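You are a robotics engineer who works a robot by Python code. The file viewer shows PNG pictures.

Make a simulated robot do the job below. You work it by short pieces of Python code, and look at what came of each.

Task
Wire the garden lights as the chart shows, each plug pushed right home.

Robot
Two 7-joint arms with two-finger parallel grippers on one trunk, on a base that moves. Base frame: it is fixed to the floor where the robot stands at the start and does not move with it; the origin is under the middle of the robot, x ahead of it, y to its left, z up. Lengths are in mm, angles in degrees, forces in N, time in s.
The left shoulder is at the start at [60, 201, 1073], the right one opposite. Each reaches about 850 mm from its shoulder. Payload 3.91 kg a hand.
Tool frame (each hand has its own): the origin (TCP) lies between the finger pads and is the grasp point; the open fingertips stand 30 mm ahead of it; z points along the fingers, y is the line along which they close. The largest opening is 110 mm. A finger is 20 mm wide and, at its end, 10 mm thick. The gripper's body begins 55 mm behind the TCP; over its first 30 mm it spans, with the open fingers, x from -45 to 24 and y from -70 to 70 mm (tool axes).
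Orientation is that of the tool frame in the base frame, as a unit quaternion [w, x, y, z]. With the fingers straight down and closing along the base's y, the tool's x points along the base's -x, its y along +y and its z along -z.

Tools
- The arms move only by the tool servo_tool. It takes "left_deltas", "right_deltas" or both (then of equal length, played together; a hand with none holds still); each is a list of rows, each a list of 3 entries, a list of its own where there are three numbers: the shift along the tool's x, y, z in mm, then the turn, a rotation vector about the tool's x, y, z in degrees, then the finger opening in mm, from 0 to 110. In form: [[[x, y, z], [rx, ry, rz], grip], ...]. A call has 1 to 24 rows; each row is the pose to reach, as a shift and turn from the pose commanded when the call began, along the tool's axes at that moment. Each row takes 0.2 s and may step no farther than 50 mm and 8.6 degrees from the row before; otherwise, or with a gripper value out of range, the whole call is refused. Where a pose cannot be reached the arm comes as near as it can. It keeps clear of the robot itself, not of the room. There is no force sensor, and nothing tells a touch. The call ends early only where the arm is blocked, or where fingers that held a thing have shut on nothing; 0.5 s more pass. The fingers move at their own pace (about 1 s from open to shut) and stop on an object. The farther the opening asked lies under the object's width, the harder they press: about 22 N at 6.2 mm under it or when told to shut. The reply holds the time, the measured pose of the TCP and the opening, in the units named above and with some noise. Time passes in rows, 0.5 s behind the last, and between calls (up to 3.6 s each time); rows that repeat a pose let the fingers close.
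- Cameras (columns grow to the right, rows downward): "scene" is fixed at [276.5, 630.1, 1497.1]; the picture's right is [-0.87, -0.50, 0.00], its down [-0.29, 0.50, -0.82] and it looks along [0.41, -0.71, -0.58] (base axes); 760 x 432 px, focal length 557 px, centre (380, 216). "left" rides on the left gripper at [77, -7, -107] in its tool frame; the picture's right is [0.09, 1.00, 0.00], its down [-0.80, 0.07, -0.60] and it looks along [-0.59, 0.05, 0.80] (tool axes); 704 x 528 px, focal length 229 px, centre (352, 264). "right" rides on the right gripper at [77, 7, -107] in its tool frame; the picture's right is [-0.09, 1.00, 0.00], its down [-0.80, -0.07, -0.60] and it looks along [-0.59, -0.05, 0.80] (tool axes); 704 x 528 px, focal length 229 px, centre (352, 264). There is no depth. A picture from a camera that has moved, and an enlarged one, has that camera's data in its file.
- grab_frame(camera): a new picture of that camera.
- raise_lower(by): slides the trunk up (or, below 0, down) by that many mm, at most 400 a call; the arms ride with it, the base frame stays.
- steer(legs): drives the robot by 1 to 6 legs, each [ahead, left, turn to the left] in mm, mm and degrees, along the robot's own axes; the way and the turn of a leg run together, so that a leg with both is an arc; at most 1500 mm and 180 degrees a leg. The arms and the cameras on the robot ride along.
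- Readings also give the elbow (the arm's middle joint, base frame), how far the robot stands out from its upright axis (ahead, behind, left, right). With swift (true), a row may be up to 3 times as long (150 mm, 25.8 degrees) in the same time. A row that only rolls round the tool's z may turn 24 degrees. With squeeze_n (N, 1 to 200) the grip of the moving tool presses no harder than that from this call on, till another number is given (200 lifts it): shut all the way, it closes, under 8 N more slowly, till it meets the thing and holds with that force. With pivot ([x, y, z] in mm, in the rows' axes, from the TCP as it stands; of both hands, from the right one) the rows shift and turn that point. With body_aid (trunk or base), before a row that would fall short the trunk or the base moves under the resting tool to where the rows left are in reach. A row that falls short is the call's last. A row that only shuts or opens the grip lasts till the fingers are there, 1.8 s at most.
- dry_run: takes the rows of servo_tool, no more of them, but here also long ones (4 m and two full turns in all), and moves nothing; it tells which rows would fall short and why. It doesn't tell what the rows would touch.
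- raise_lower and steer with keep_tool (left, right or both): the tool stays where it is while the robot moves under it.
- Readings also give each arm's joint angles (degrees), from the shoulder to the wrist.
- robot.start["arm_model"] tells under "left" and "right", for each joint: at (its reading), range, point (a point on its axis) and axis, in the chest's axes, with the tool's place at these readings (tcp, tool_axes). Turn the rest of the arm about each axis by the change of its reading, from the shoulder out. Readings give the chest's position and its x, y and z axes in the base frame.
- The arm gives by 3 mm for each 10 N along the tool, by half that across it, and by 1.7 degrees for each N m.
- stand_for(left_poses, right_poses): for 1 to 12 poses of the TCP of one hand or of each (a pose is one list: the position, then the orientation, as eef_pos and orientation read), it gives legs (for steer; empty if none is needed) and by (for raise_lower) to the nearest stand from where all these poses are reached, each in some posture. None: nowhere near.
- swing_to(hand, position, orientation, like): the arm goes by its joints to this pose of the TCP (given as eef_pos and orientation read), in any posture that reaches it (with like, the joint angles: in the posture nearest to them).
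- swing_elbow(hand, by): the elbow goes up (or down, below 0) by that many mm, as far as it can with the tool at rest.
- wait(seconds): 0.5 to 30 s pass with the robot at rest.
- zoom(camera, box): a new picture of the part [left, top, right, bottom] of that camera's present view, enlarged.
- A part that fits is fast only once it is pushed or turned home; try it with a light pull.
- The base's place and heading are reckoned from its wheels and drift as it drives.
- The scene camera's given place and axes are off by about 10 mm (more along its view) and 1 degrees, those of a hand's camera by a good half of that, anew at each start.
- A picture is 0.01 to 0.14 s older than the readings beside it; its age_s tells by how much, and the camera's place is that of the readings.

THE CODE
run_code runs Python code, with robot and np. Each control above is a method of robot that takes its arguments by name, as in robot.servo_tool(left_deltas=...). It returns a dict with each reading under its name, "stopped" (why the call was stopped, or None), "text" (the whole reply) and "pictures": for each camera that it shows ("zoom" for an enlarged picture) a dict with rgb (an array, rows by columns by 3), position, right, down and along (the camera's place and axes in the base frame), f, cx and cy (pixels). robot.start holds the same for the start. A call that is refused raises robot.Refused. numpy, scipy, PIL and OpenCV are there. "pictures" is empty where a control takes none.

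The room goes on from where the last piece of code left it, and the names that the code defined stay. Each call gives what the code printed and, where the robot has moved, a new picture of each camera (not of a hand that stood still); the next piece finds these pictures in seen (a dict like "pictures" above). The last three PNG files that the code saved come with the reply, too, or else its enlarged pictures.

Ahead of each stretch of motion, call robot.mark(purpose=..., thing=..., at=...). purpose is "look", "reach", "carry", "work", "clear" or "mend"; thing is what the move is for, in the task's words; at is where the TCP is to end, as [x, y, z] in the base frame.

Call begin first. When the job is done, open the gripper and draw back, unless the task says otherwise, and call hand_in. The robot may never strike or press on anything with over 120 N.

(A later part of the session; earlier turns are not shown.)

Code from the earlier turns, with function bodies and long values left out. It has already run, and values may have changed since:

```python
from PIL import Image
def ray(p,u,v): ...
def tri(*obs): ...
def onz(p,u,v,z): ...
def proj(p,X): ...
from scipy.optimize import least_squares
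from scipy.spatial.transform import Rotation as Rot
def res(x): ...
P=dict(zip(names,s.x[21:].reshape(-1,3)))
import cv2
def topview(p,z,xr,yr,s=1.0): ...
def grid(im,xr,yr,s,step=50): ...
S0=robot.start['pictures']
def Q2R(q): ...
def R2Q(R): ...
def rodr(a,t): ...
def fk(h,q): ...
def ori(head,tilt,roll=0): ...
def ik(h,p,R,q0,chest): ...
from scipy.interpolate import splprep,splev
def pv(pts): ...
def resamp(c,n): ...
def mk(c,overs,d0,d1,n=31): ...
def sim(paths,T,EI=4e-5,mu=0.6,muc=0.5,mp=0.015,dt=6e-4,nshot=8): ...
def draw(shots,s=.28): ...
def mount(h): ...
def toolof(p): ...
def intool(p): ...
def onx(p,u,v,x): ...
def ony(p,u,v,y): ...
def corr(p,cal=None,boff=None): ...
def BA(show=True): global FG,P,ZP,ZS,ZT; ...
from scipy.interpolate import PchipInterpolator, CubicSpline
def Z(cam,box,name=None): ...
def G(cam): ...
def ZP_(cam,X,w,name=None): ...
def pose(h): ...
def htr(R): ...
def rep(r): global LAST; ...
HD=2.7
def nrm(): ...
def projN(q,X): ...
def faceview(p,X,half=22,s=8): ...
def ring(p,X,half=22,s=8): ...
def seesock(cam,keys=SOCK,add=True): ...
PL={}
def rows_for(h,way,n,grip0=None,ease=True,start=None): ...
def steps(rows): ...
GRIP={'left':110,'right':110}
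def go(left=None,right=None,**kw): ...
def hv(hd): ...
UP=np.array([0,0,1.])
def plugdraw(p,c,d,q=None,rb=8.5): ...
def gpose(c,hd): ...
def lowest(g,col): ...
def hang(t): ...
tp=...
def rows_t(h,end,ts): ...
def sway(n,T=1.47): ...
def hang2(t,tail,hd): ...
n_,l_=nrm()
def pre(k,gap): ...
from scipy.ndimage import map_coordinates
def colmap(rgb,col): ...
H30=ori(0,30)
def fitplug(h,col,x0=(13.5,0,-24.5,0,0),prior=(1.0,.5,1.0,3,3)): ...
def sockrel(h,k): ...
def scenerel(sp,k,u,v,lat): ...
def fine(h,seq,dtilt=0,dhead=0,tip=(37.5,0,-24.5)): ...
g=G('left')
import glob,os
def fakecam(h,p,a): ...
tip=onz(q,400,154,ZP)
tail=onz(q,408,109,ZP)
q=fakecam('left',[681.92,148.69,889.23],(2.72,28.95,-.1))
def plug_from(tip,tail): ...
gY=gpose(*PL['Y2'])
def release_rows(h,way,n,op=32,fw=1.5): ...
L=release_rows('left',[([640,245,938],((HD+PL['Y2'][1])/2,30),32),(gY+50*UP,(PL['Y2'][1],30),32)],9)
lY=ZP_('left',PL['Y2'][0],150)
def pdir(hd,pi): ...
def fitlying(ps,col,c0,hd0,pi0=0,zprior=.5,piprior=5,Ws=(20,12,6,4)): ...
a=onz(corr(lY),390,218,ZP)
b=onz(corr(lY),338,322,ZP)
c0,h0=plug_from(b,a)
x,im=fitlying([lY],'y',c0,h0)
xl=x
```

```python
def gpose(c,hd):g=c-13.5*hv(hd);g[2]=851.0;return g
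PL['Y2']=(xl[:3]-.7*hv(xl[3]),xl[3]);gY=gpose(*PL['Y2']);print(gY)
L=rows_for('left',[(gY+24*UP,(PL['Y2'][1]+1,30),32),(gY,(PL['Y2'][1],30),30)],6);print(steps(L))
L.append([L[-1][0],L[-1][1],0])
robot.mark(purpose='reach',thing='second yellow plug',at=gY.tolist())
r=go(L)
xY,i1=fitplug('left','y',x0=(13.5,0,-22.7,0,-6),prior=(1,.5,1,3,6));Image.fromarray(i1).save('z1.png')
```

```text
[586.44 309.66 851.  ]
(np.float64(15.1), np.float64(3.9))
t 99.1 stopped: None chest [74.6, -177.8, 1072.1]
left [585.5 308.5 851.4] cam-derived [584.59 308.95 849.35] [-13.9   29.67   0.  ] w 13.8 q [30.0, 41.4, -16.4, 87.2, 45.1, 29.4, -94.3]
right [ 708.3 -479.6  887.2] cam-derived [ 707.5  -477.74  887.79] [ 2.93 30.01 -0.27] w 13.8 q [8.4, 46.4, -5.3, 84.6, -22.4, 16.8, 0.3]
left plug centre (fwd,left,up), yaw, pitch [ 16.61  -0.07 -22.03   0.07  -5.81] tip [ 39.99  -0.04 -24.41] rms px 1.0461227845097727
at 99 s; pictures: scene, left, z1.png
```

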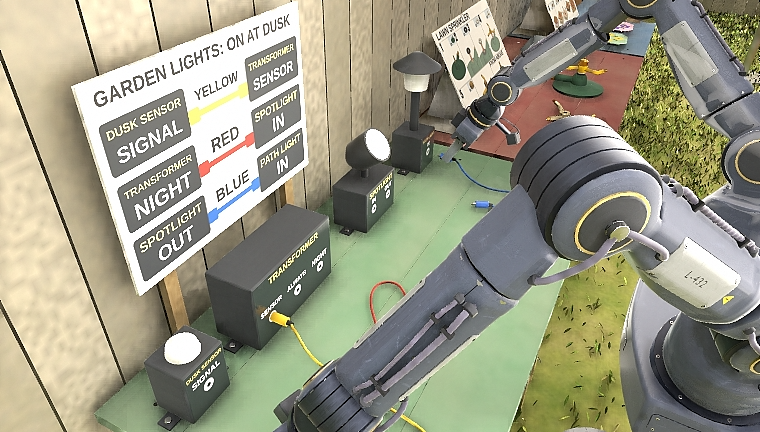

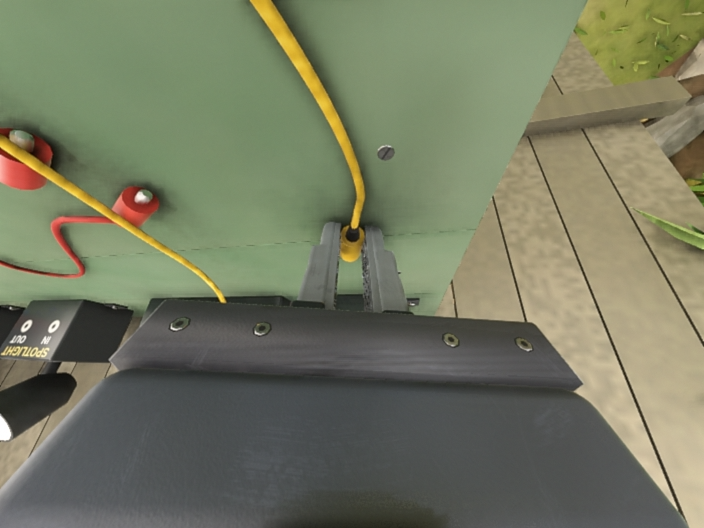

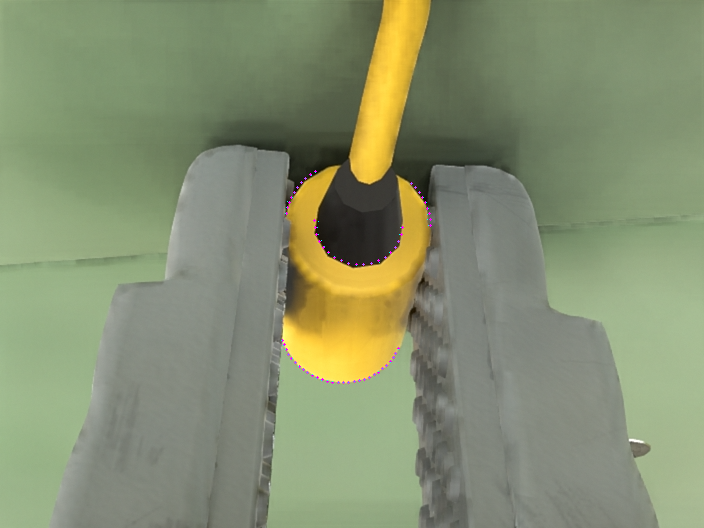

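```python
import inspect
def sim1(X,path,T,EI=1e-4,mu=.8,dt=6e-4):
    X=X/1000;N=len(X);V=np.zeros_like(X);w=np.full(N,1/.0012);w[[0,1,-2,-1]]=0;L0=np.linalg.norm(np.diff(X,axis=0),axis=1);S=np.arange(N-1);Bi=np.arange(1,N-1);X0=X.copy();pa=np.array(path,float);out=[]
    for st in range(int(T/dt)):
        t=st*dt;F=np.zeros_like(X);F[:,2]=-9.81*.02*.0175
        e=np.diff(X,axis=0);e/=np.linalg.norm(e,axis=1)[:,None];e1,e2=e[:-1],e[1:];c=(e1*e2).sum(1)[:,None];k=EI/.0175**2*2/(1.05+c)
        fa=-(e2-c*e1)*k;fb=(e1-c*e2)*k;F[:-2]+=fa;F[2:]+=fb;F[1:-1]-=fa+fb
        V=(V+dt*F*w[:,None])*(1-3*dt);Pn=X+dt*V;Pn[-2:]=X0[-2:]+np.array([np.interp(t,pa[:,0],pa[:,j]) for j in(1,2,3)])/1000
        for par in(0,1,0,1):
            s_=S[par::2];d=Pn[s_+1]-Pn[s_];l=np.linalg.norm(d,axis=1);cr=d*((l-L0[par::2])/l/(w[s_]+w[s_+1]+1e-9))[:,None];Pn[s_]+=cr*w[s_,None];Pn[s_+1]-=cr*w[s_+1,None]
        pe=np.maximum(.002-Pn[:,2],0)*(w>0);Pn[:,2]+=pe;d=Pn[:,:2]-X[:,:2];l=np.linalg.norm(d,axis=1)+1e-12;Pn[:,:2]-=d*np.minimum(1,mu*pe/l)[:,None]
        V=(Pn-X)/dt;X=Pn
        if st==int(1/dt):out.append(X*1000)
    return out+[X*1000]
ctr=np.array([[704,150,45],[690,162,41],[640,180,28],[560,188,16],[510,193,8],[450,203,2],[415,235,2],[425,280,2],[480,305,2],[530,314,2],[563,315,3],[577,312,12]],float)
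t_,u_=splprep(ctr.T,s=0);d=np.array(splev(np.linspace(0,1,2000),t_)).T;s=np.r_[0,np.cumsum(np.linalg.norm(np.diff(d,axis=0),axis=1))];print(s[-1])
X0=np.stack([np.interp(np.linspace(0,s[-1],31),s,d[:,j]) for j in range(3)],1)
st=(586,310,851);en=[(672,298,884),(703,300,884)]
paths=[[st,(610,308,885)]+en,[st,(610,350,930),(640,400,1000),(665,360,930)]+en,[st,(590,370,900),(600,470,920),(650,400,895)]+en,[st,(590,400,900),(600,550,930),(650,430,895)]+en]
ims=[]
for pa in paths:
    im=grid(topview(S0['left'],822,(340,800),(50,450),1),(340,800),(50,450),1)
    for EI,colr in((5e-5,(0,0,0)),(1.5e-4,(0,0,255))):
        a,b=sim1(X0,tp(pa),7,EI=EI)
        for X,th in((a,1),(b,2)):cv2.polylines(im,[np.c_[450-X[:,1],800-X[:,0]].astype('i4')],False,colr,th,cv2.LINE_AA)
    ims.append(im)
Image.fromarray(np.hstack(ims)).save('z1.png')
```

```text
527.356372077151
at 99 s; pictures: z1.png
```

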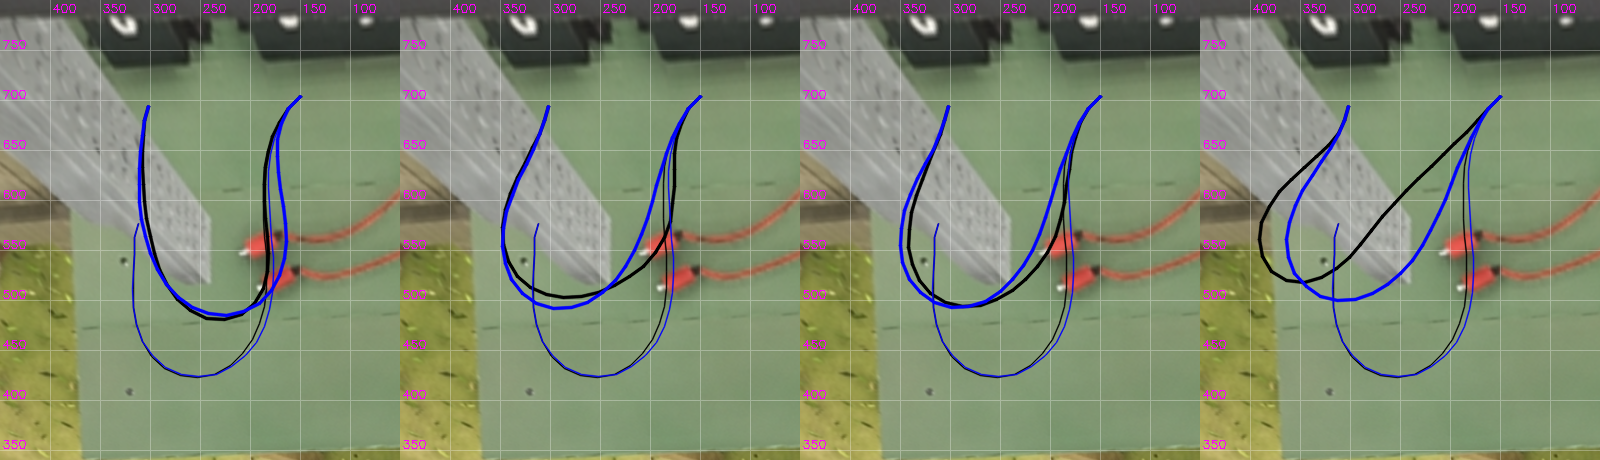

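```python
def pre2(k,gap,x,tilt,hd=None):
    tip=x[:3]+23.2*pdir(x[3],x[4])[:,0]+np.array([0,0,-.5])
    return P[k]-gap*nrm()[0]-ori(HD if hd is None else hd,tilt)@H30.T@tip
e=pre2('SIG',20,xY,36.8);print(e)
L=rows_for('left',[([586,330,885],(-8,31),0),([588,440,920],(5,34),0),([605,535,930],(15,36),0),([645,440,900],(8,36.8),0),(e-12*n_+[0,18,2],(HD,36.8),0),(e,(HD,36.8),0)],18)
print(steps(L));t=robot.dry_run(left_deltas=L)['text'];print(t)
if t.startswith('every'):
    robot.mark(purpose='carry',thing='second yellow plug to DUSK SENSOR SIGNAL',at=e.tolist())
    r=go(L)
    a,b,im=sockrel('left','SIG');Image.fromarray(im).save('z1.png')
    xY,i1=fitplug('left','y',x0=(15,0,-22,0,-6),prior=(1,.5,1,3,6))
    sP=ZP_('scene',P['SIG']-20*n_,110,'z2.png')
```

```text
[672.41 298.49 884.27]
(np.float64(39.3), np.float64(4.2))
every row is in reach
t 103.1 stopped: None chest [74.9, -178.0, 1072.3]
left [672.4 300.2 886.8] cam-derived [673.49 302.05 886.69] [ 2.6  36.9   0.17] w 14.0 q [20.4, 44.4, -19.1, 80.5, 49.6, 19.7, -75.4]
right [ 708.5 -479.5  887.2] cam-derived [ 707.69 -477.72  887.78] [ 2.94 30.   -0.26] w 13.8 q [8.4, 46.4, -5.3, 84.6, -22.4, 16.7, 0.3]
SIG ring [ 57.97  -2.57 -29.71] r 9.64 by size [ 57.25  -2.58 -29.38] | hole [ 57.96  -2.44 -29.79] r 3.27
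left plug centre (fwd,left,up), yaw, pitch [ 17.12  -0.02 -22.22   0.04  -5.71] tip [ 40.5   -0.01 -24.56] rms px 1.3471694883220113
at 103 s; pictures: scene, left, z1.png, z2.png
```

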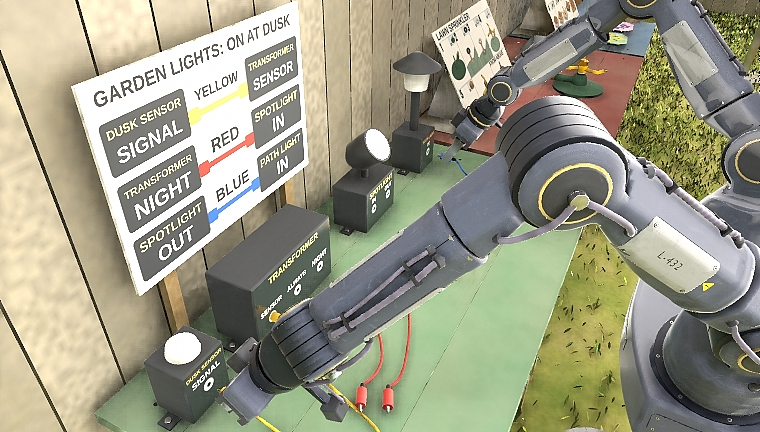

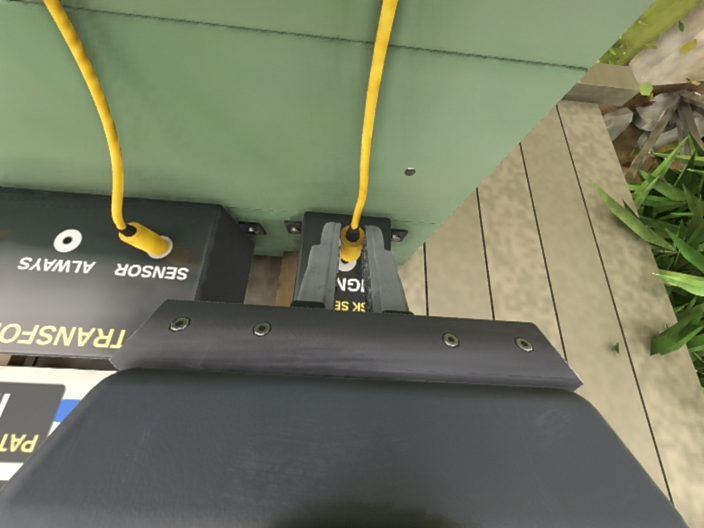

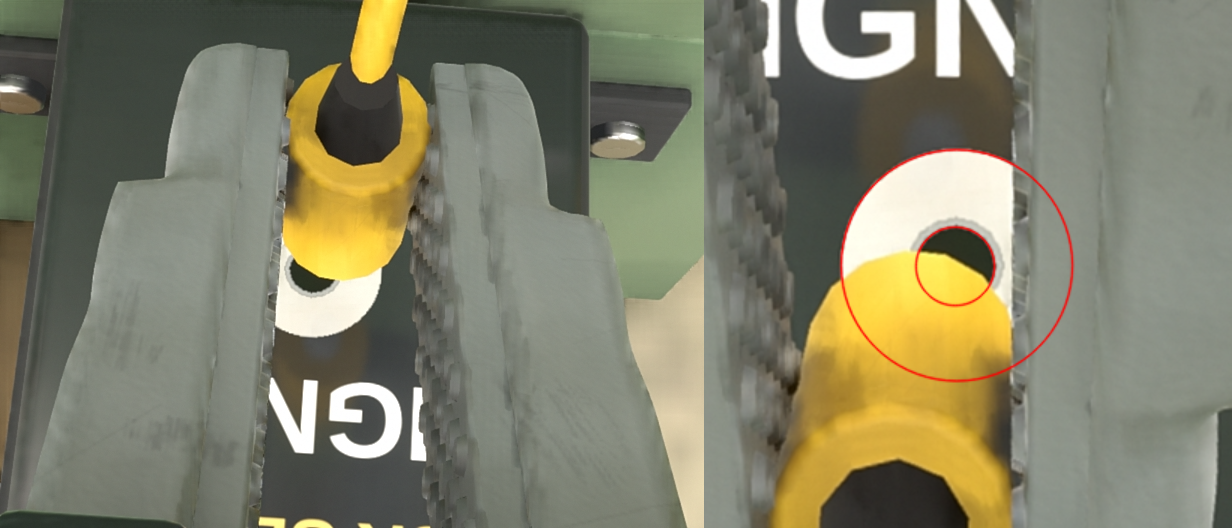

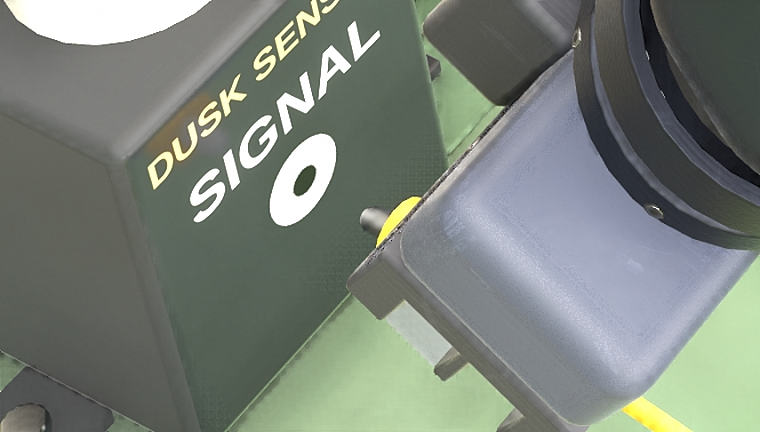

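```python
print('tip rel socket',scenerel(sP,'SIG',364,215,2.5))
def offs(h,k,x):
    a,b,im=sockrel(h,k);p,R=pose(h);tip=x[:3]+23.2*pdir(x[3],x[4])[:,0]+np.array([0,0,-.4]);n,l=nrm()
    o=[np.array([n,l,UP])@R@H30.T@(v-tip) for v in(a,b)];print('socket minus tip (fwd,left,up)',o);return o,im
o,im=offs('left','SIG',xY)
robot.mark(purpose='work',thing='yellow plug into DUSK SENSOR SIGNAL',at=pre2('SIG',-9,xY,36.8).tolist())
r=go(fine('left',[(5,-1.2,-1.2,0),(11,-1.7,-1.7,0),(15,-1.7,-1.7,0)]))
o,im=offs('left','SIG',xY);Image.fromarray(im).save('z1.png')
sP=ZP_('scene',P['SIG']-10*n_,80,'z2.png')
```

```text
tip rel socket [-18.45   2.5    2.55]
SIG ring [ 57.97  -2.56 -29.68] r 9.61 by size [ 57.75  -2.56 -29.58] | hole [ 57.96  -2.43 -29.79] r 3.27
socket minus tip (fwd,left,up) [array([18.21, -2.57, -2.59]), array([17.97, -2.58, -2.52])]
t 104.1 stopped: None chest [74.8, -177.9, 1072.3]
left [689.  298.4 884.8] cam-derived [689.45 297.95 884.42] [ 2.51 36.82  0.16] w 14.0 q [18.8, 46.8, -20.7, 77.2, 48.7, 20.8, -72.4]
right [ 708.4 -479.5  887.3] cam-derived [ 707.7  -477.73  887.89] [ 2.93 30.01 -0.26] w 13.8 q [8.4, 46.3, -5.3, 84.6, -22.4, 16.7, 0.3]
SIG ring [ 42.69   0.7  -24.94] r 9.4 by size [ 46.02   0.84 -26.56] | hole [ 42.04  -0.17 -30.46] r 9.06
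socket minus tip (fwd,left,up) [array([2.48, 0.69, 0.29]), array([ 5.97,  0.83, -0.92])]
at 104 s; pictures: scene, left, z1.png, z2.png
```

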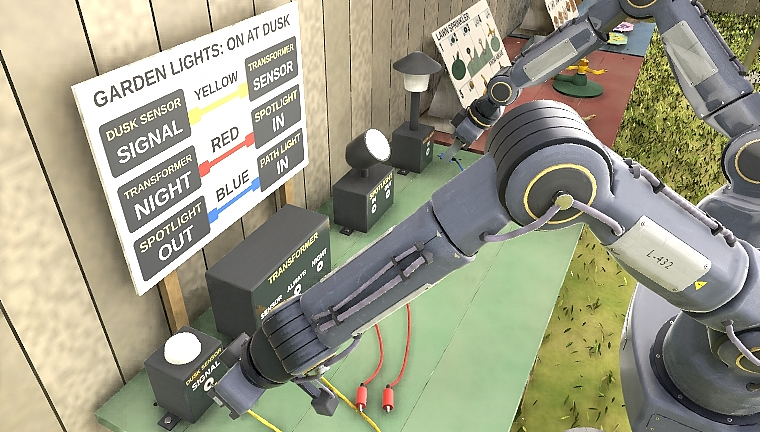

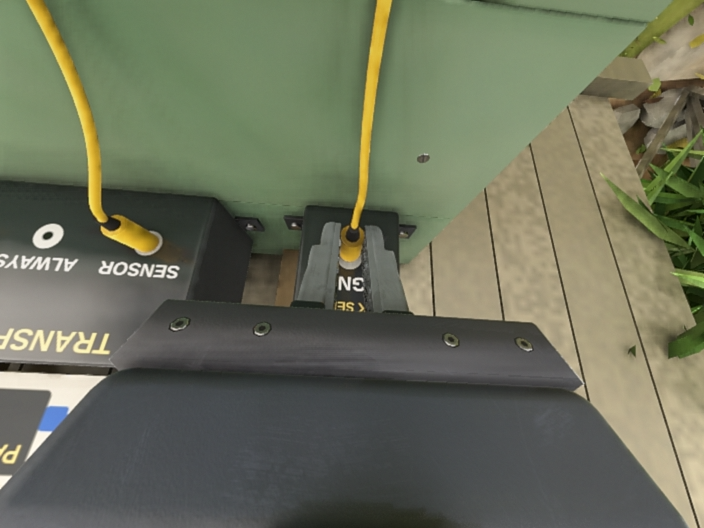

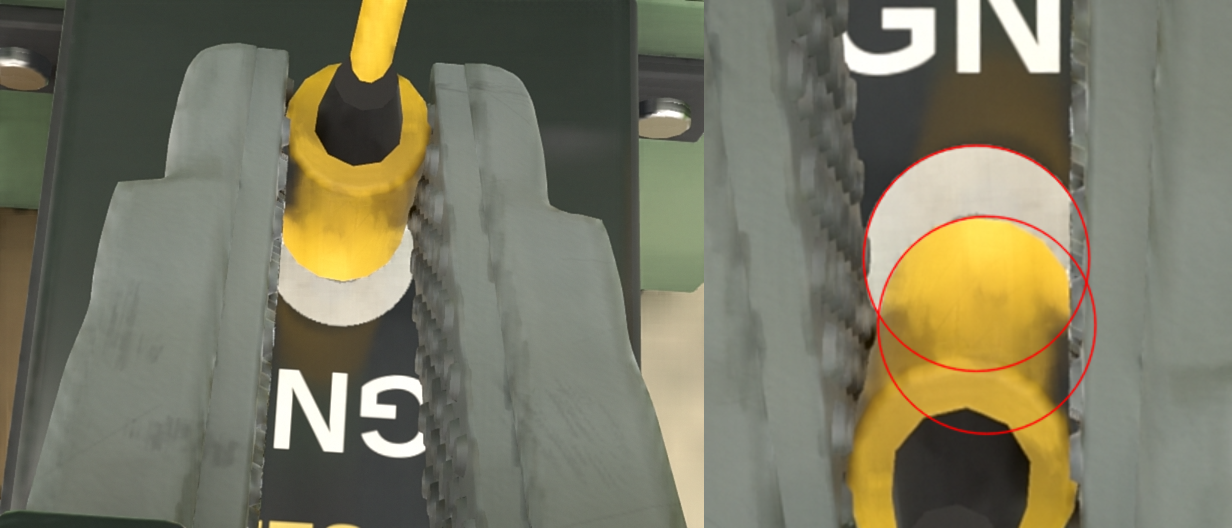

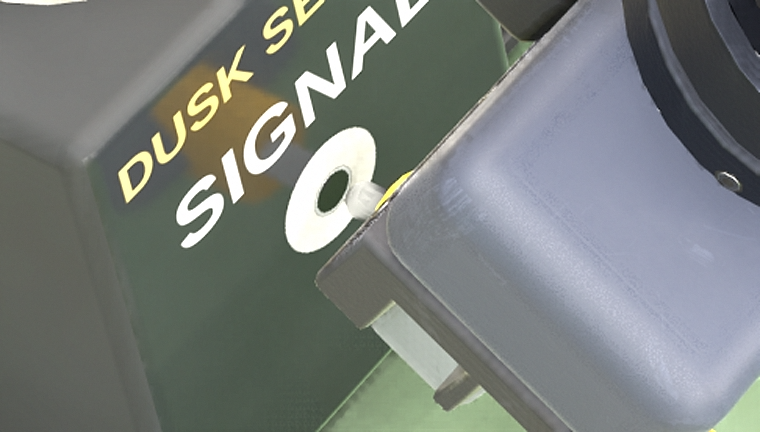

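```python
def push(h,gap,s,u):
    hm=gap+9
    return go(fine(h,[(min(gap-1,gap*.6),s,u,0),(gap+2,s,u,0),(gap+6,s,u,0),(hm+2,s,u,0),(hm+6,s,u,0),(hm+8.5,s,u,0),(hm+6,s,u,0),(hm+.5,s,u,0),(hm-2.5,s,u,0)]))
r=push('left',2.8,.7,.3)
xY,i1=fitplug('left','y',x0=(15,0,-22,0,-6),prior=(1,.5,1,3,6));o,im=offs('left','SIG',xY);Image.fromarray(im).save('z1.png')
sP=ZP_('scene',P['SIG']-10*n_,80,'z2.png')
```

```text
t 106.2 stopped: None chest [76.1, -176.2, 1072.9]
left [700.1 298.8 884.9] cam-derived [700.06 298.55 884.79] [ 2.81 36.94  0.38] w 13.8 q [17.7, 48.3, -22.1, 74.5, 47.7, 21.7, -69.6]
right [ 708.3 -478.6  887.6] cam-derived [ 708.86 -477.19  887.23] [ 2.83 30.08 -0.32] w 13.8 q [8.4, 46.3, -5.3, 84.6, -22.4, 16.7, 0.3]
left plug centre (fwd,left,up), yaw, pitch [ 16.79   0.   -22.2    0.19  -6.77] tip [ 40.13   0.08 -24.97] rms px 0.9337364210485488
SIG ring [ 31.89  -4.19 -25.43] r 9.12 by size [ 39.64  -4.08 -29.51] | hole [ 31.68  -5.77 -27.14] r 2.05
socket minus tip (fwd,left,up) [array([-7.86, -4.27, -1.09]), array([ 0.33, -4.13, -4.2 ])]
at 106 s; pictures: scene, left, z1.png, z2.png
```

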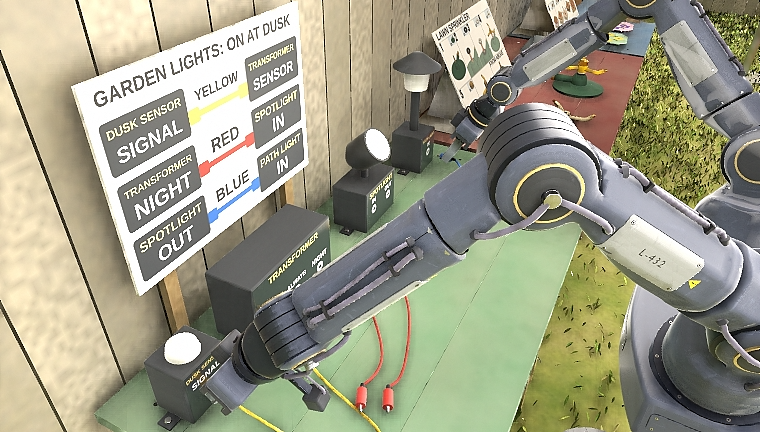

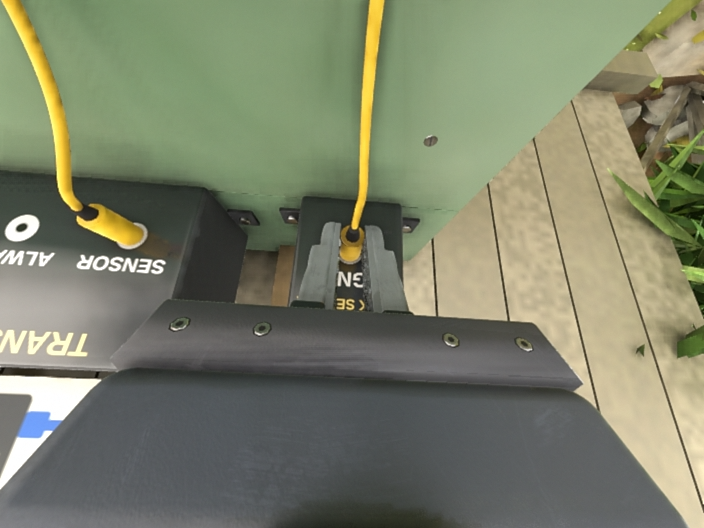

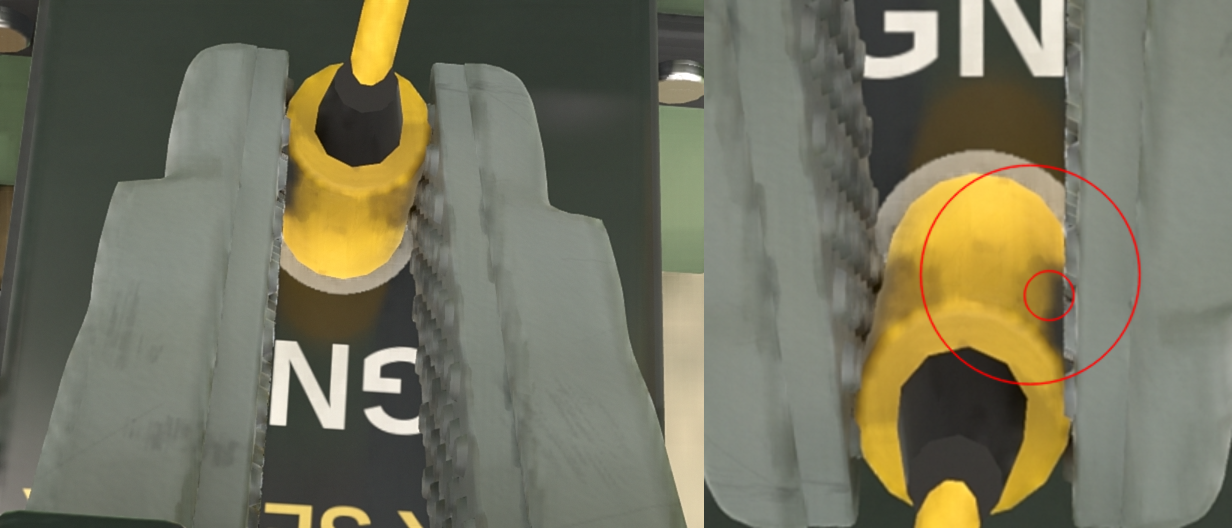

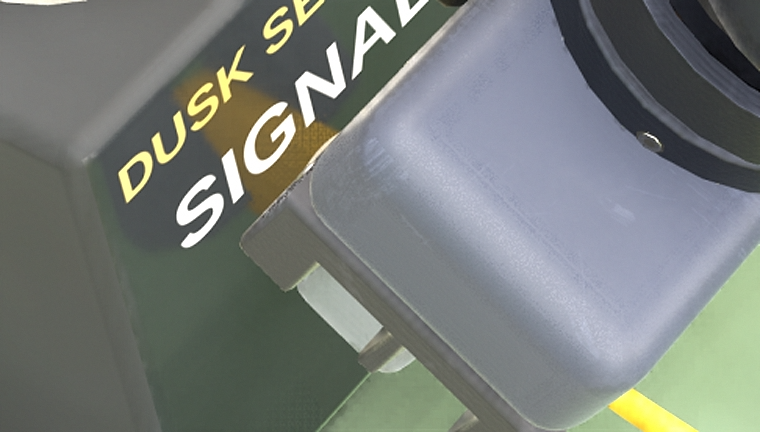

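```python
sR=Z('scene',[320,365,437,431])
x1,i1=fitlying([sR],'r',np.r_[PL['R1'][0][:2],ZP],PL['R1'][1],piprior=.5);x2,i2=fitlying([sR],'r',np.r_[PL['R2'][0][:2],ZP],PL['R2'][1],piprior=.5)
Image.fromarray(np.hstack([i1,i2])).save('z1.png')
PL['R1']=(x1[:3],x1[3]);PL['R2']=(x2[:3],x2[3]);gR=gpose(*PL['R1'])
def leave(h,way,n,op=32):
    p0,R0=pose(h);a=htr(R0)
    return rows_for(h,[(p0+30*UP-10*nrm()[0],(HD,a[1]),op)]+way,n,grip0=op)
L=leave('left',[([630,245,965],(55,31),31),(gR+85*UP+[6,6,0],(PL['R1'][1]-10,30),30),(gR+50*UP,(PL['R1'][1],30),30)],17)
print(gR,steps(L));print(robot.dry_run(left_deltas=L)['text'])
```

```text
lying fit [554.83 189.15 826.65 116.35   0.01] rms 1.28518188316428
lying fit [519.91 172.42 826.68 117.35  -0.05] rms 1.2762935198098027
[560.82 177.05 851.  ] (np.float64(21.6), np.float64(10.2))
every row is in reach
at 106 s; pictures: scene, z1.png
```

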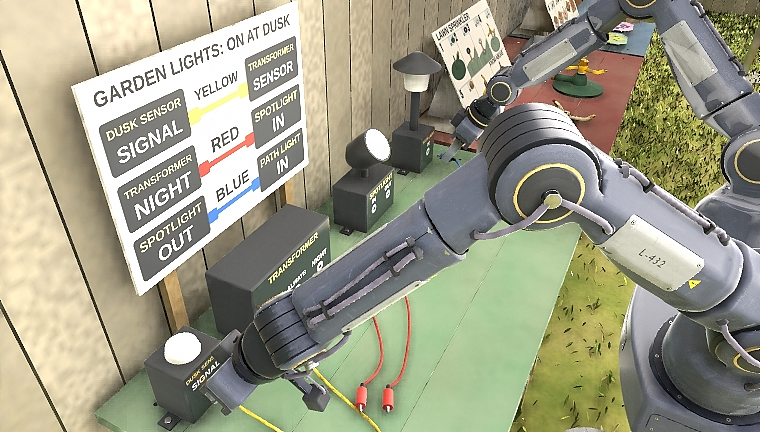

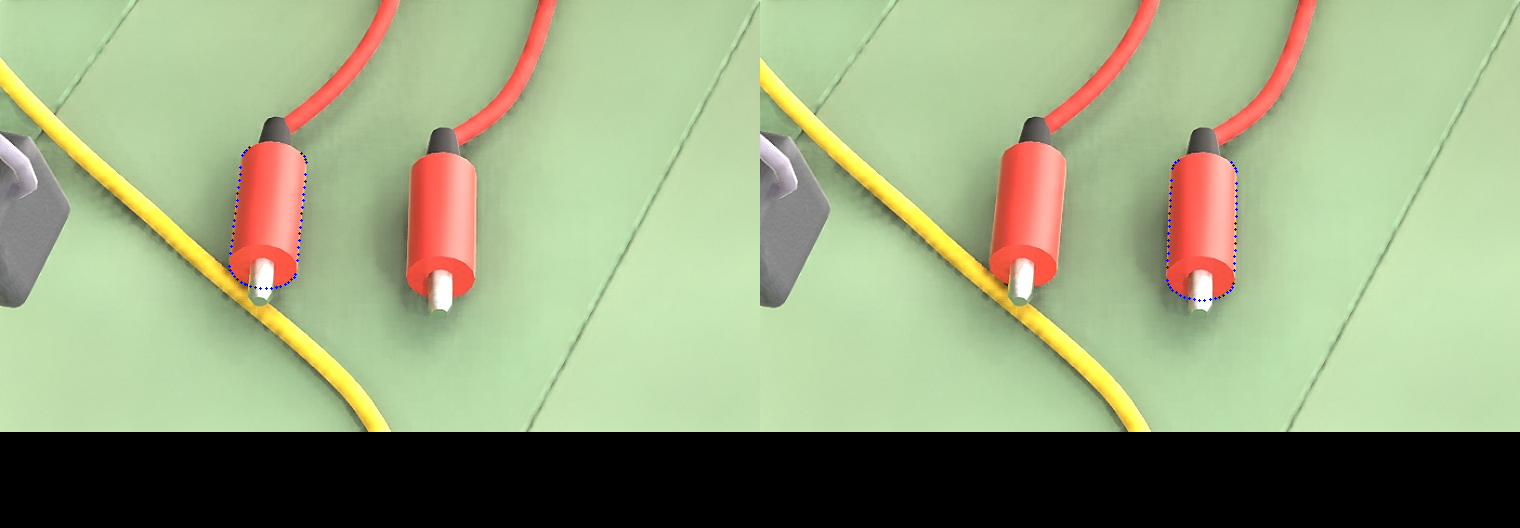

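```python
def rows_for(h,way,n=None,grip0=None,vmax=40,wmax=8.2):
    p0,R0=pose(h);g0=GRIP[h] if grip0 is None else grip0
    K=np.array([np.r_[p0,htr(R0),g0]]+[np.r_[p,(list(a)+[0])[:3],g] for p,a,g in way])
    met=lambda K:np.maximum(np.linalg.norm(np.diff(K[:,:3],axis=0),axis=1)/vmax,np.linalg.norm(np.diff(K[:,3:6],axis=0),axis=1)/wmax)+1e-9
    s=np.r_[0,np.cumsum(met(K))];s/=s[-1];f=PchipInterpolator(s,K);u=np.linspace(0,1,600);S=np.r_[0,np.cumsum(met(f(u)))]
    if n is None:n=max(4,int(np.ceil(S[-1]+1.8)))
    w=np.ones(n);w[0]=.45;w[1]=.85;w[-1]=.2;w[-2]=.7
    t=np.interp(np.cumsum(w)/w.sum()*S[-1],S,u)
    return [[(R0.T@(k[:3]-p0)).tolist(),np.degrees(Rot.from_matrix(R0.T@ori(*k[3:6])).as_rotvec()).tolist(),float(np.clip(k[6],0,110))] for k in f(t)]
L=leave('left',[([630,245,965],(55,31),28),(gR+85*UP+[6,6,0],(PL['R1'][1]-10,30),25),(gR+50*UP,(PL['R1'][1],30),25)],None,op=30)
print(len(L),steps(L))
robot.mark(purpose='clear',thing='yellow plug in DUSK SENSOR SIGNAL',at=[690,298,915])
r=go([[[0,0,0],[0,0,0],30]])
robot.mark(purpose='reach',thing='red plug',at=gR.tolist())
r=go(L)
lR=ZP_('left',PL['R1'][0]+8*UP,150);xl,im=fitlying([lR],'r',*PL['R1'],piprior=1);Image.fromarray(im).save('z1.png')
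sP=ZP_('scene',P['SIG']-15*n_,100,'z2.png')
```

```text
17 (np.float64(32.2), np.float64(8.0))
t 107.0 stopped: None chest [76.1, -178.1, 1071.8]
left [698.  298.2 885. ] cam-derived [698.62 297.71 885.97] [ 2.36 36.89  0.3 ] w 29.7 q [17.9, 48.0, -21.8, 74.9, 47.6, 21.9, -70.2]
right [ 708.5 -477.1  888.4] cam-derived [ 708.55 -477.43  886.4 ] [ 2.86 30.06 -0.32] w 13.8 q [8.4, 46.4, -5.3, 84.6, -22.4, 16.7, 0.3]
t 111.5 stopped: None chest [74.1, -179.5, 1073.9]
left [557.3 178.3 903.8] cam-derived [558.04 178.1  902.92] [115.99  29.98   0.16] w 26.8 q [-34.3, 87.7, -93.0, 86.9, 46.1, 66.4, 73.6]
right [ 707.3 -477.9  887.4] cam-derived [ 708.58 -477.15  887.38] [ 2.88 30.11 -0.17] w 13.8 q [8.4, 46.4, -5.3, 84.6, -22.5, 16.6, 0.3]
lying fit [555.97 187.39 826.77 116.87   0.68] rms 1.2704656347653924
at 111 s; pictures: scene, left, z1.png, z2.png
```

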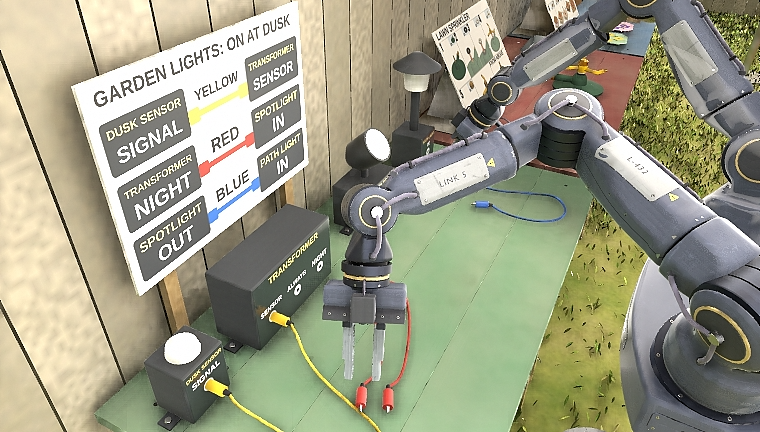

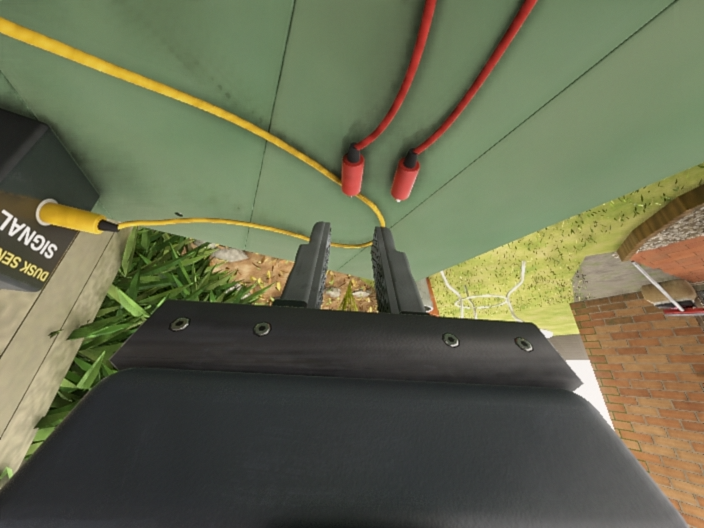

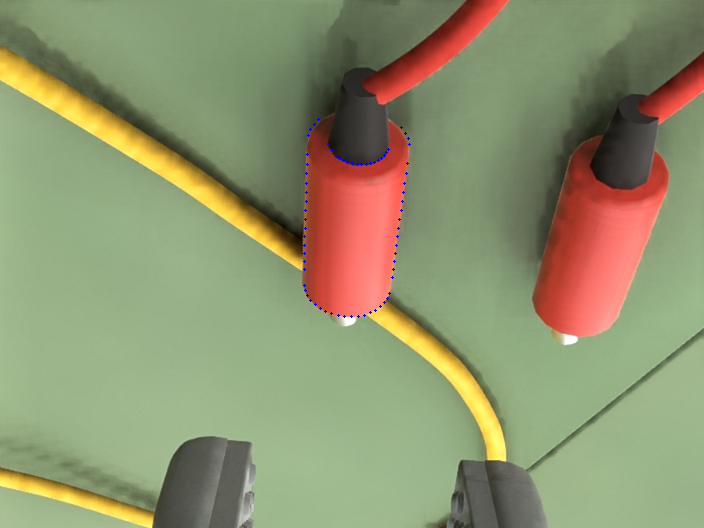

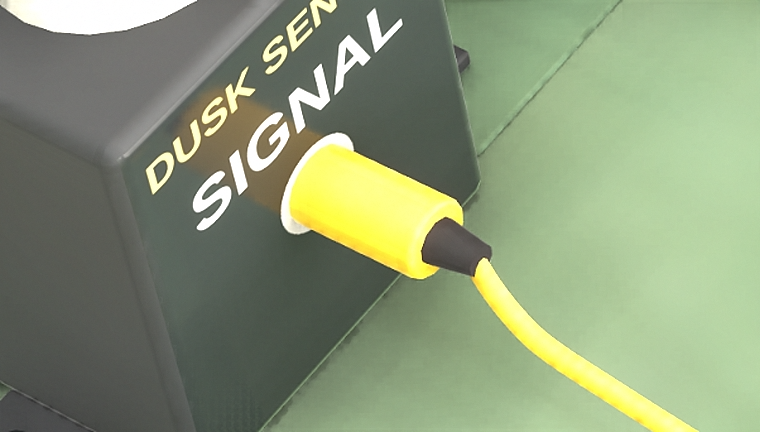

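```python
PL['R1']=(xl[:3],xl[3]);gR=gpose(*PL['R1'])+.6*UP;print(gR)
L=rows_for('left',[(gR+24*UP,(PL['R1'][1],30),25),(gR,(PL['R1'][1],30),25)],5);print(steps(L))
L.append([L[-1][0],L[-1][1],0])
robot.mark(purpose='reach',thing='red plug',at=gR.tolist())
r=go(L)
xR,i1=fitplug('left','r');Image.fromarray(i1).save('z1.png')
s_=ZP_('scene',PL['R1'][0],110,'z2.png')
```

```text
[562.07 175.35 851.6 ]
(np.float64(16.2), np.float64(0.5))
t 113.6 stopped: None chest [74.1, -179.6, 1073.9]
left [561.5 176.9 851.7] cam-derived [562.72 175.74 850.19] [117.02  29.69   0.02] w 13.8 q [-31.6, 91.7, -88.6, 85.2, 48.9, 62.7, 77.3]
right [ 707.3 -478.   887.5] cam-derived [ 708.59 -477.15  887.39] [ 2.88 30.11 -0.17] w 13.8 q [8.4, 46.4, -5.3, 84.6, -22.5, 16.6, 0.3]
left plug centre (fwd,left,up), yaw, pitch [ 15.26   0.18 -24.92   0.21   1.9 ] tip [ 38.75   0.26 -24.14] rms px 0.9547985790155376
at 114 s; pictures: scene, left, z1.png, z2.png
```

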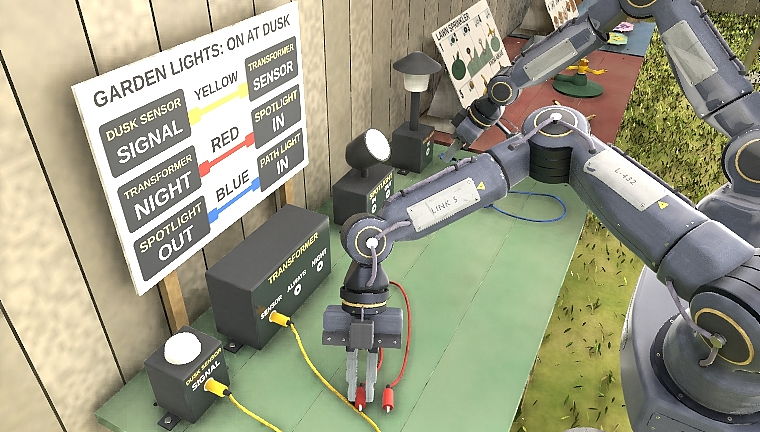

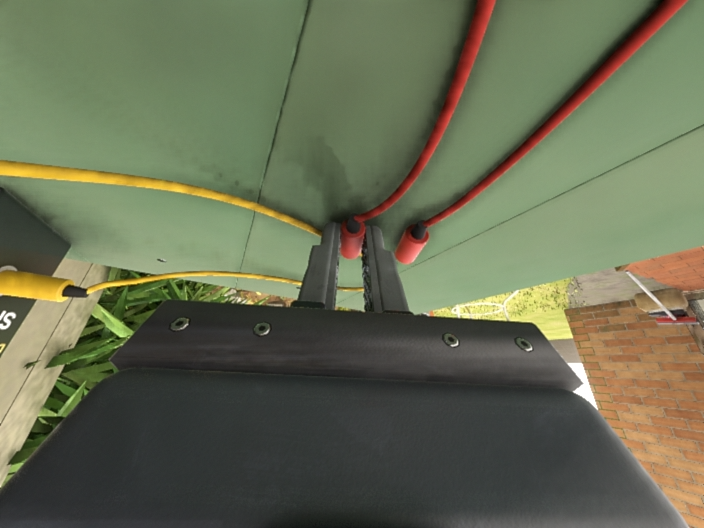

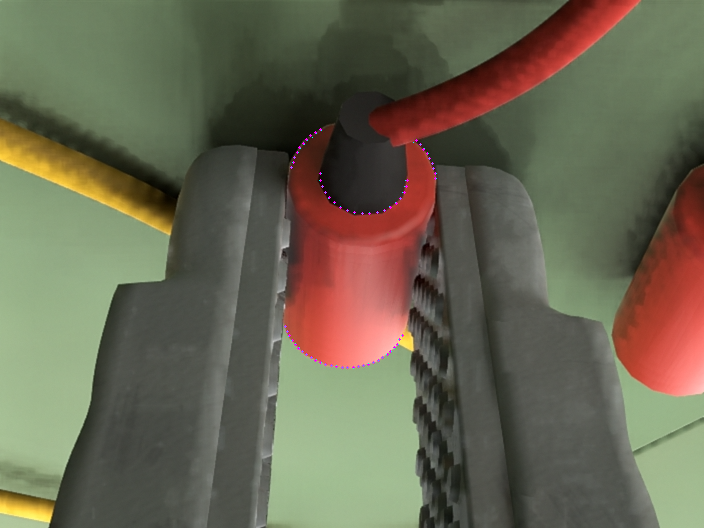

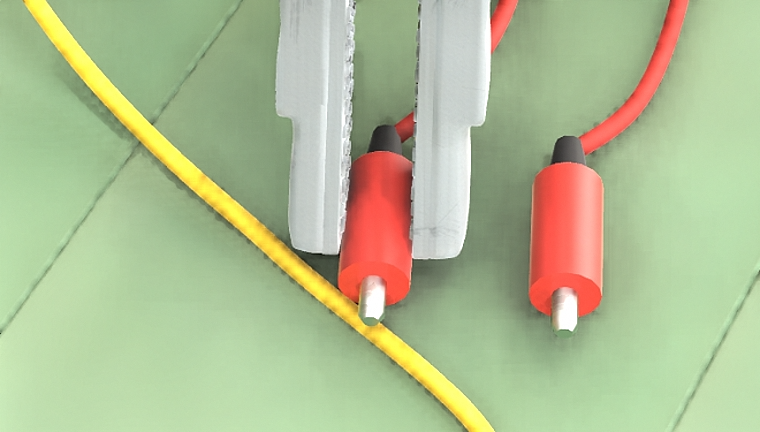

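```python
e=pre2('SPIN',18,xR,29.7);print(e)
L=rows_for('left',[([568,164,885],(114,30),0),([635,65,935],(70,30),0),([668,-90,925],(25,30),0),(e-14*n_+[0,14,3],(HD+1,29.7),0),(e,(HD,29.7),0)])
print(len(L),steps(L));t=robot.dry_run(left_deltas=L)['text'];print(t)
if t.startswith('every'):
    robot.mark(purpose='carry',thing='red plug to SPOTLIGHT IN',at=e.tolist())
    r=go(L)
    xR,i1=fitplug('left','r');o,im=offs('left','SPIN',xR);Image.fromarray(im).save('z1.png')
    sP=ZP_('scene',P['SPIN']-20*n_,90,'z2.png')
```

```text
[ 702.94 -198.53  889.12]
17 (np.float64(38.9), np.float64(8.2))
every row is in reach
t 117.6 stopped: None chest [75.1, -180.1, 1072.4]
left [ 698.8 -199.3  889.8] cam-derived [ 698.81 -198.44  889.45] [ 2.7  29.86 -0.04] w 13.8 q [-54.5, 79.0, -57.3, 75.4, 45.1, 29.9, 2.1]
right [ 707.2 -478.3  887.4] cam-derived [ 708.59 -477.42  887.39] [ 2.88 30.11 -0.15] w 13.8 q [8.4, 46.4, -5.3, 84.6, -22.5, 16.7, 0.4]
left plug centre (fwd,left,up), yaw, pitch [ 14.62   0.07 -24.65   0.64   1.58] tip [ 38.11   0.33 -24.  ] rms px 1.1598337158620007
SPIN ring [ 60.5    0.45 -25.24] r 9.65 by size [ 59.62   0.42 -24.86] | hole [ 60.5    0.42 -25.31] r 3.25
socket minus tip (fwd,left,up) [array([22.69,  0.12, -0.89]), array([21.81,  0.09, -0.5 ])]
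at 118 s; pictures: scene, left, z1.png, z2.png
```

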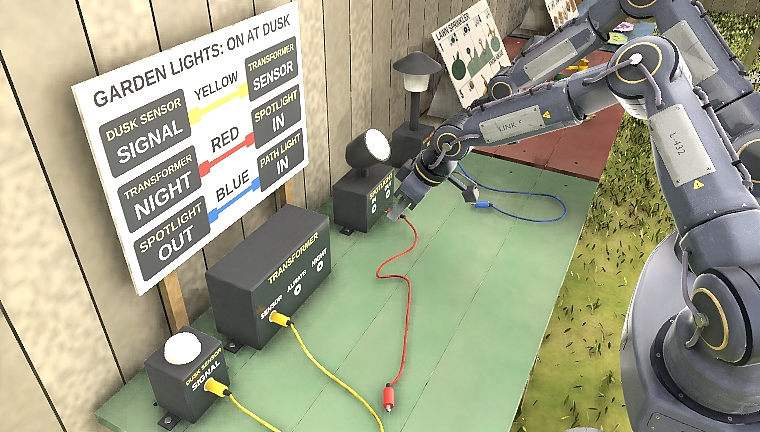

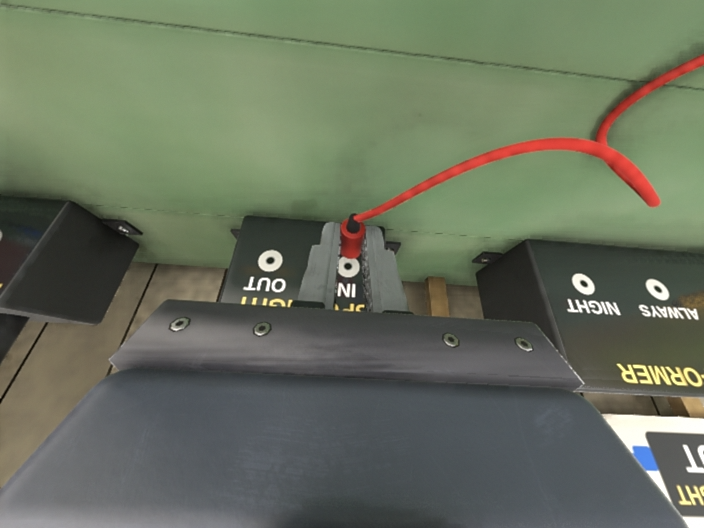

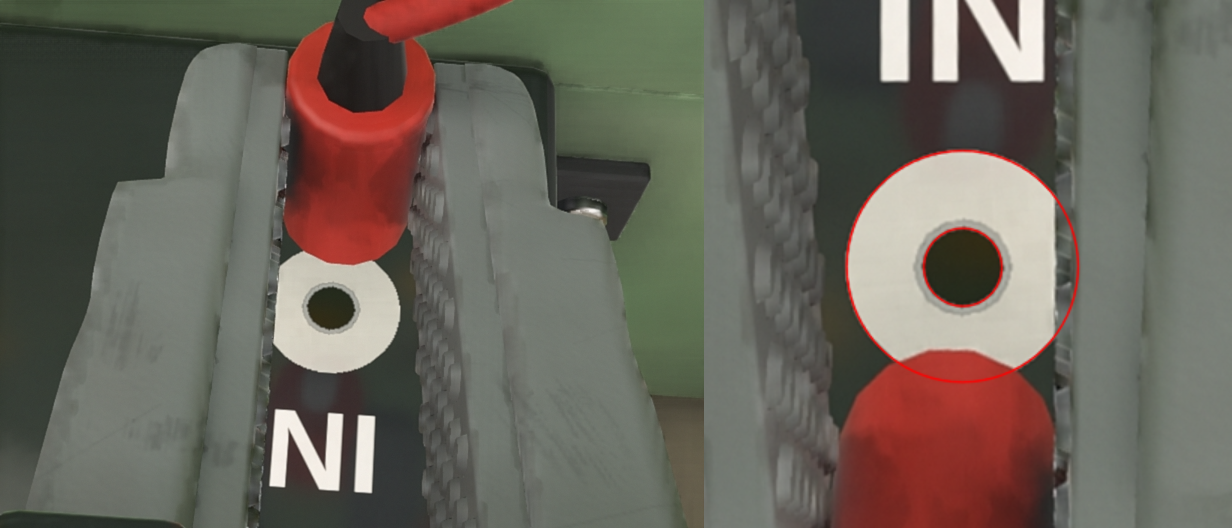

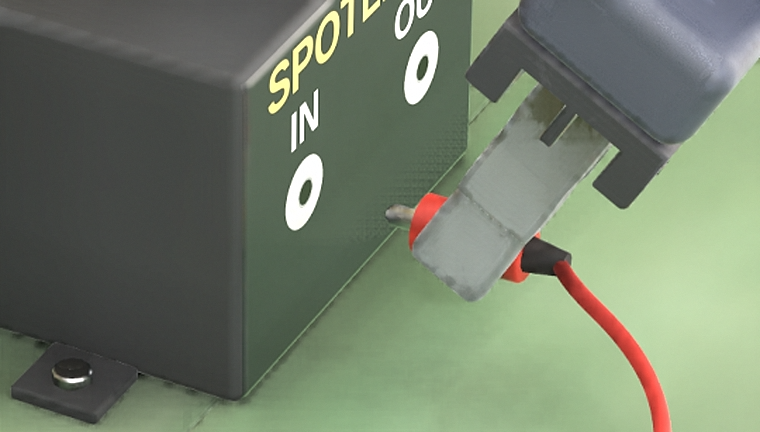

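```python
print('tip rel socket',scenerel(sP,'SPIN',388,212,-.1))
robot.mark(purpose='work',thing='red plug into SPOTLIGHT IN',at=pre2('SPIN',-9,xR,29.7).tolist())
r=go(fine('left',[(6,.1,-.1,0),(13,.2,-.2,0),(17,.2,-.2,0)]))
o,im=offs('left','SPIN',xR);Image.fromarray(im).save('z1.png')
sP=ZP_('scene',P['SPIN']-20*n_,90,'z2.png')
g,s,u=o[0];u-=.3
if abs(s)<1.5 and abs(u)<1.5 and 1<g<7:
    r=push('left',g,s,u)
    xR,i1=fitplug('left','r');sP2=ZP_('scene',P['SPIN']-20*n_,90)
    Image.fromarray(np.hstack([i1[48:480],sP2['rgb']])).save('z3.png')
```

```text
tip rel socket [-22.73  -0.1    1.2 ]
t 118.4 stopped: None chest [75.3, -180.1, 1072.4]
left [ 718.  -197.6  887.6] cam-derived [ 719.48 -198.17  886.83] [ 2.64 29.81 -0.14] w 13.8 q [-51.8, 80.5, -57.8, 70.7, 44.3, 31.8, 3.2]
right [ 707.4 -478.3  887.2] cam-derived [ 708.78 -477.54  887.17] [ 2.88 30.1  -0.15] w 13.8 q [8.4, 46.4, -5.3, 84.6, -22.5, 16.7, 0.4]
SPIN ring [ 39.85  -0.33 -22.36] r 9.54 by size [ 40.8   -0.3  -22.81] | hole [ 39.85  -0.31 -22.5 ] r 3.27
socket minus tip (fwd,left,up) [array([ 2.05, -0.66,  2.04]), array([ 3.  , -0.62,  1.58])]
at 118 s; pictures: scene, left, z1.png, z2.png
```

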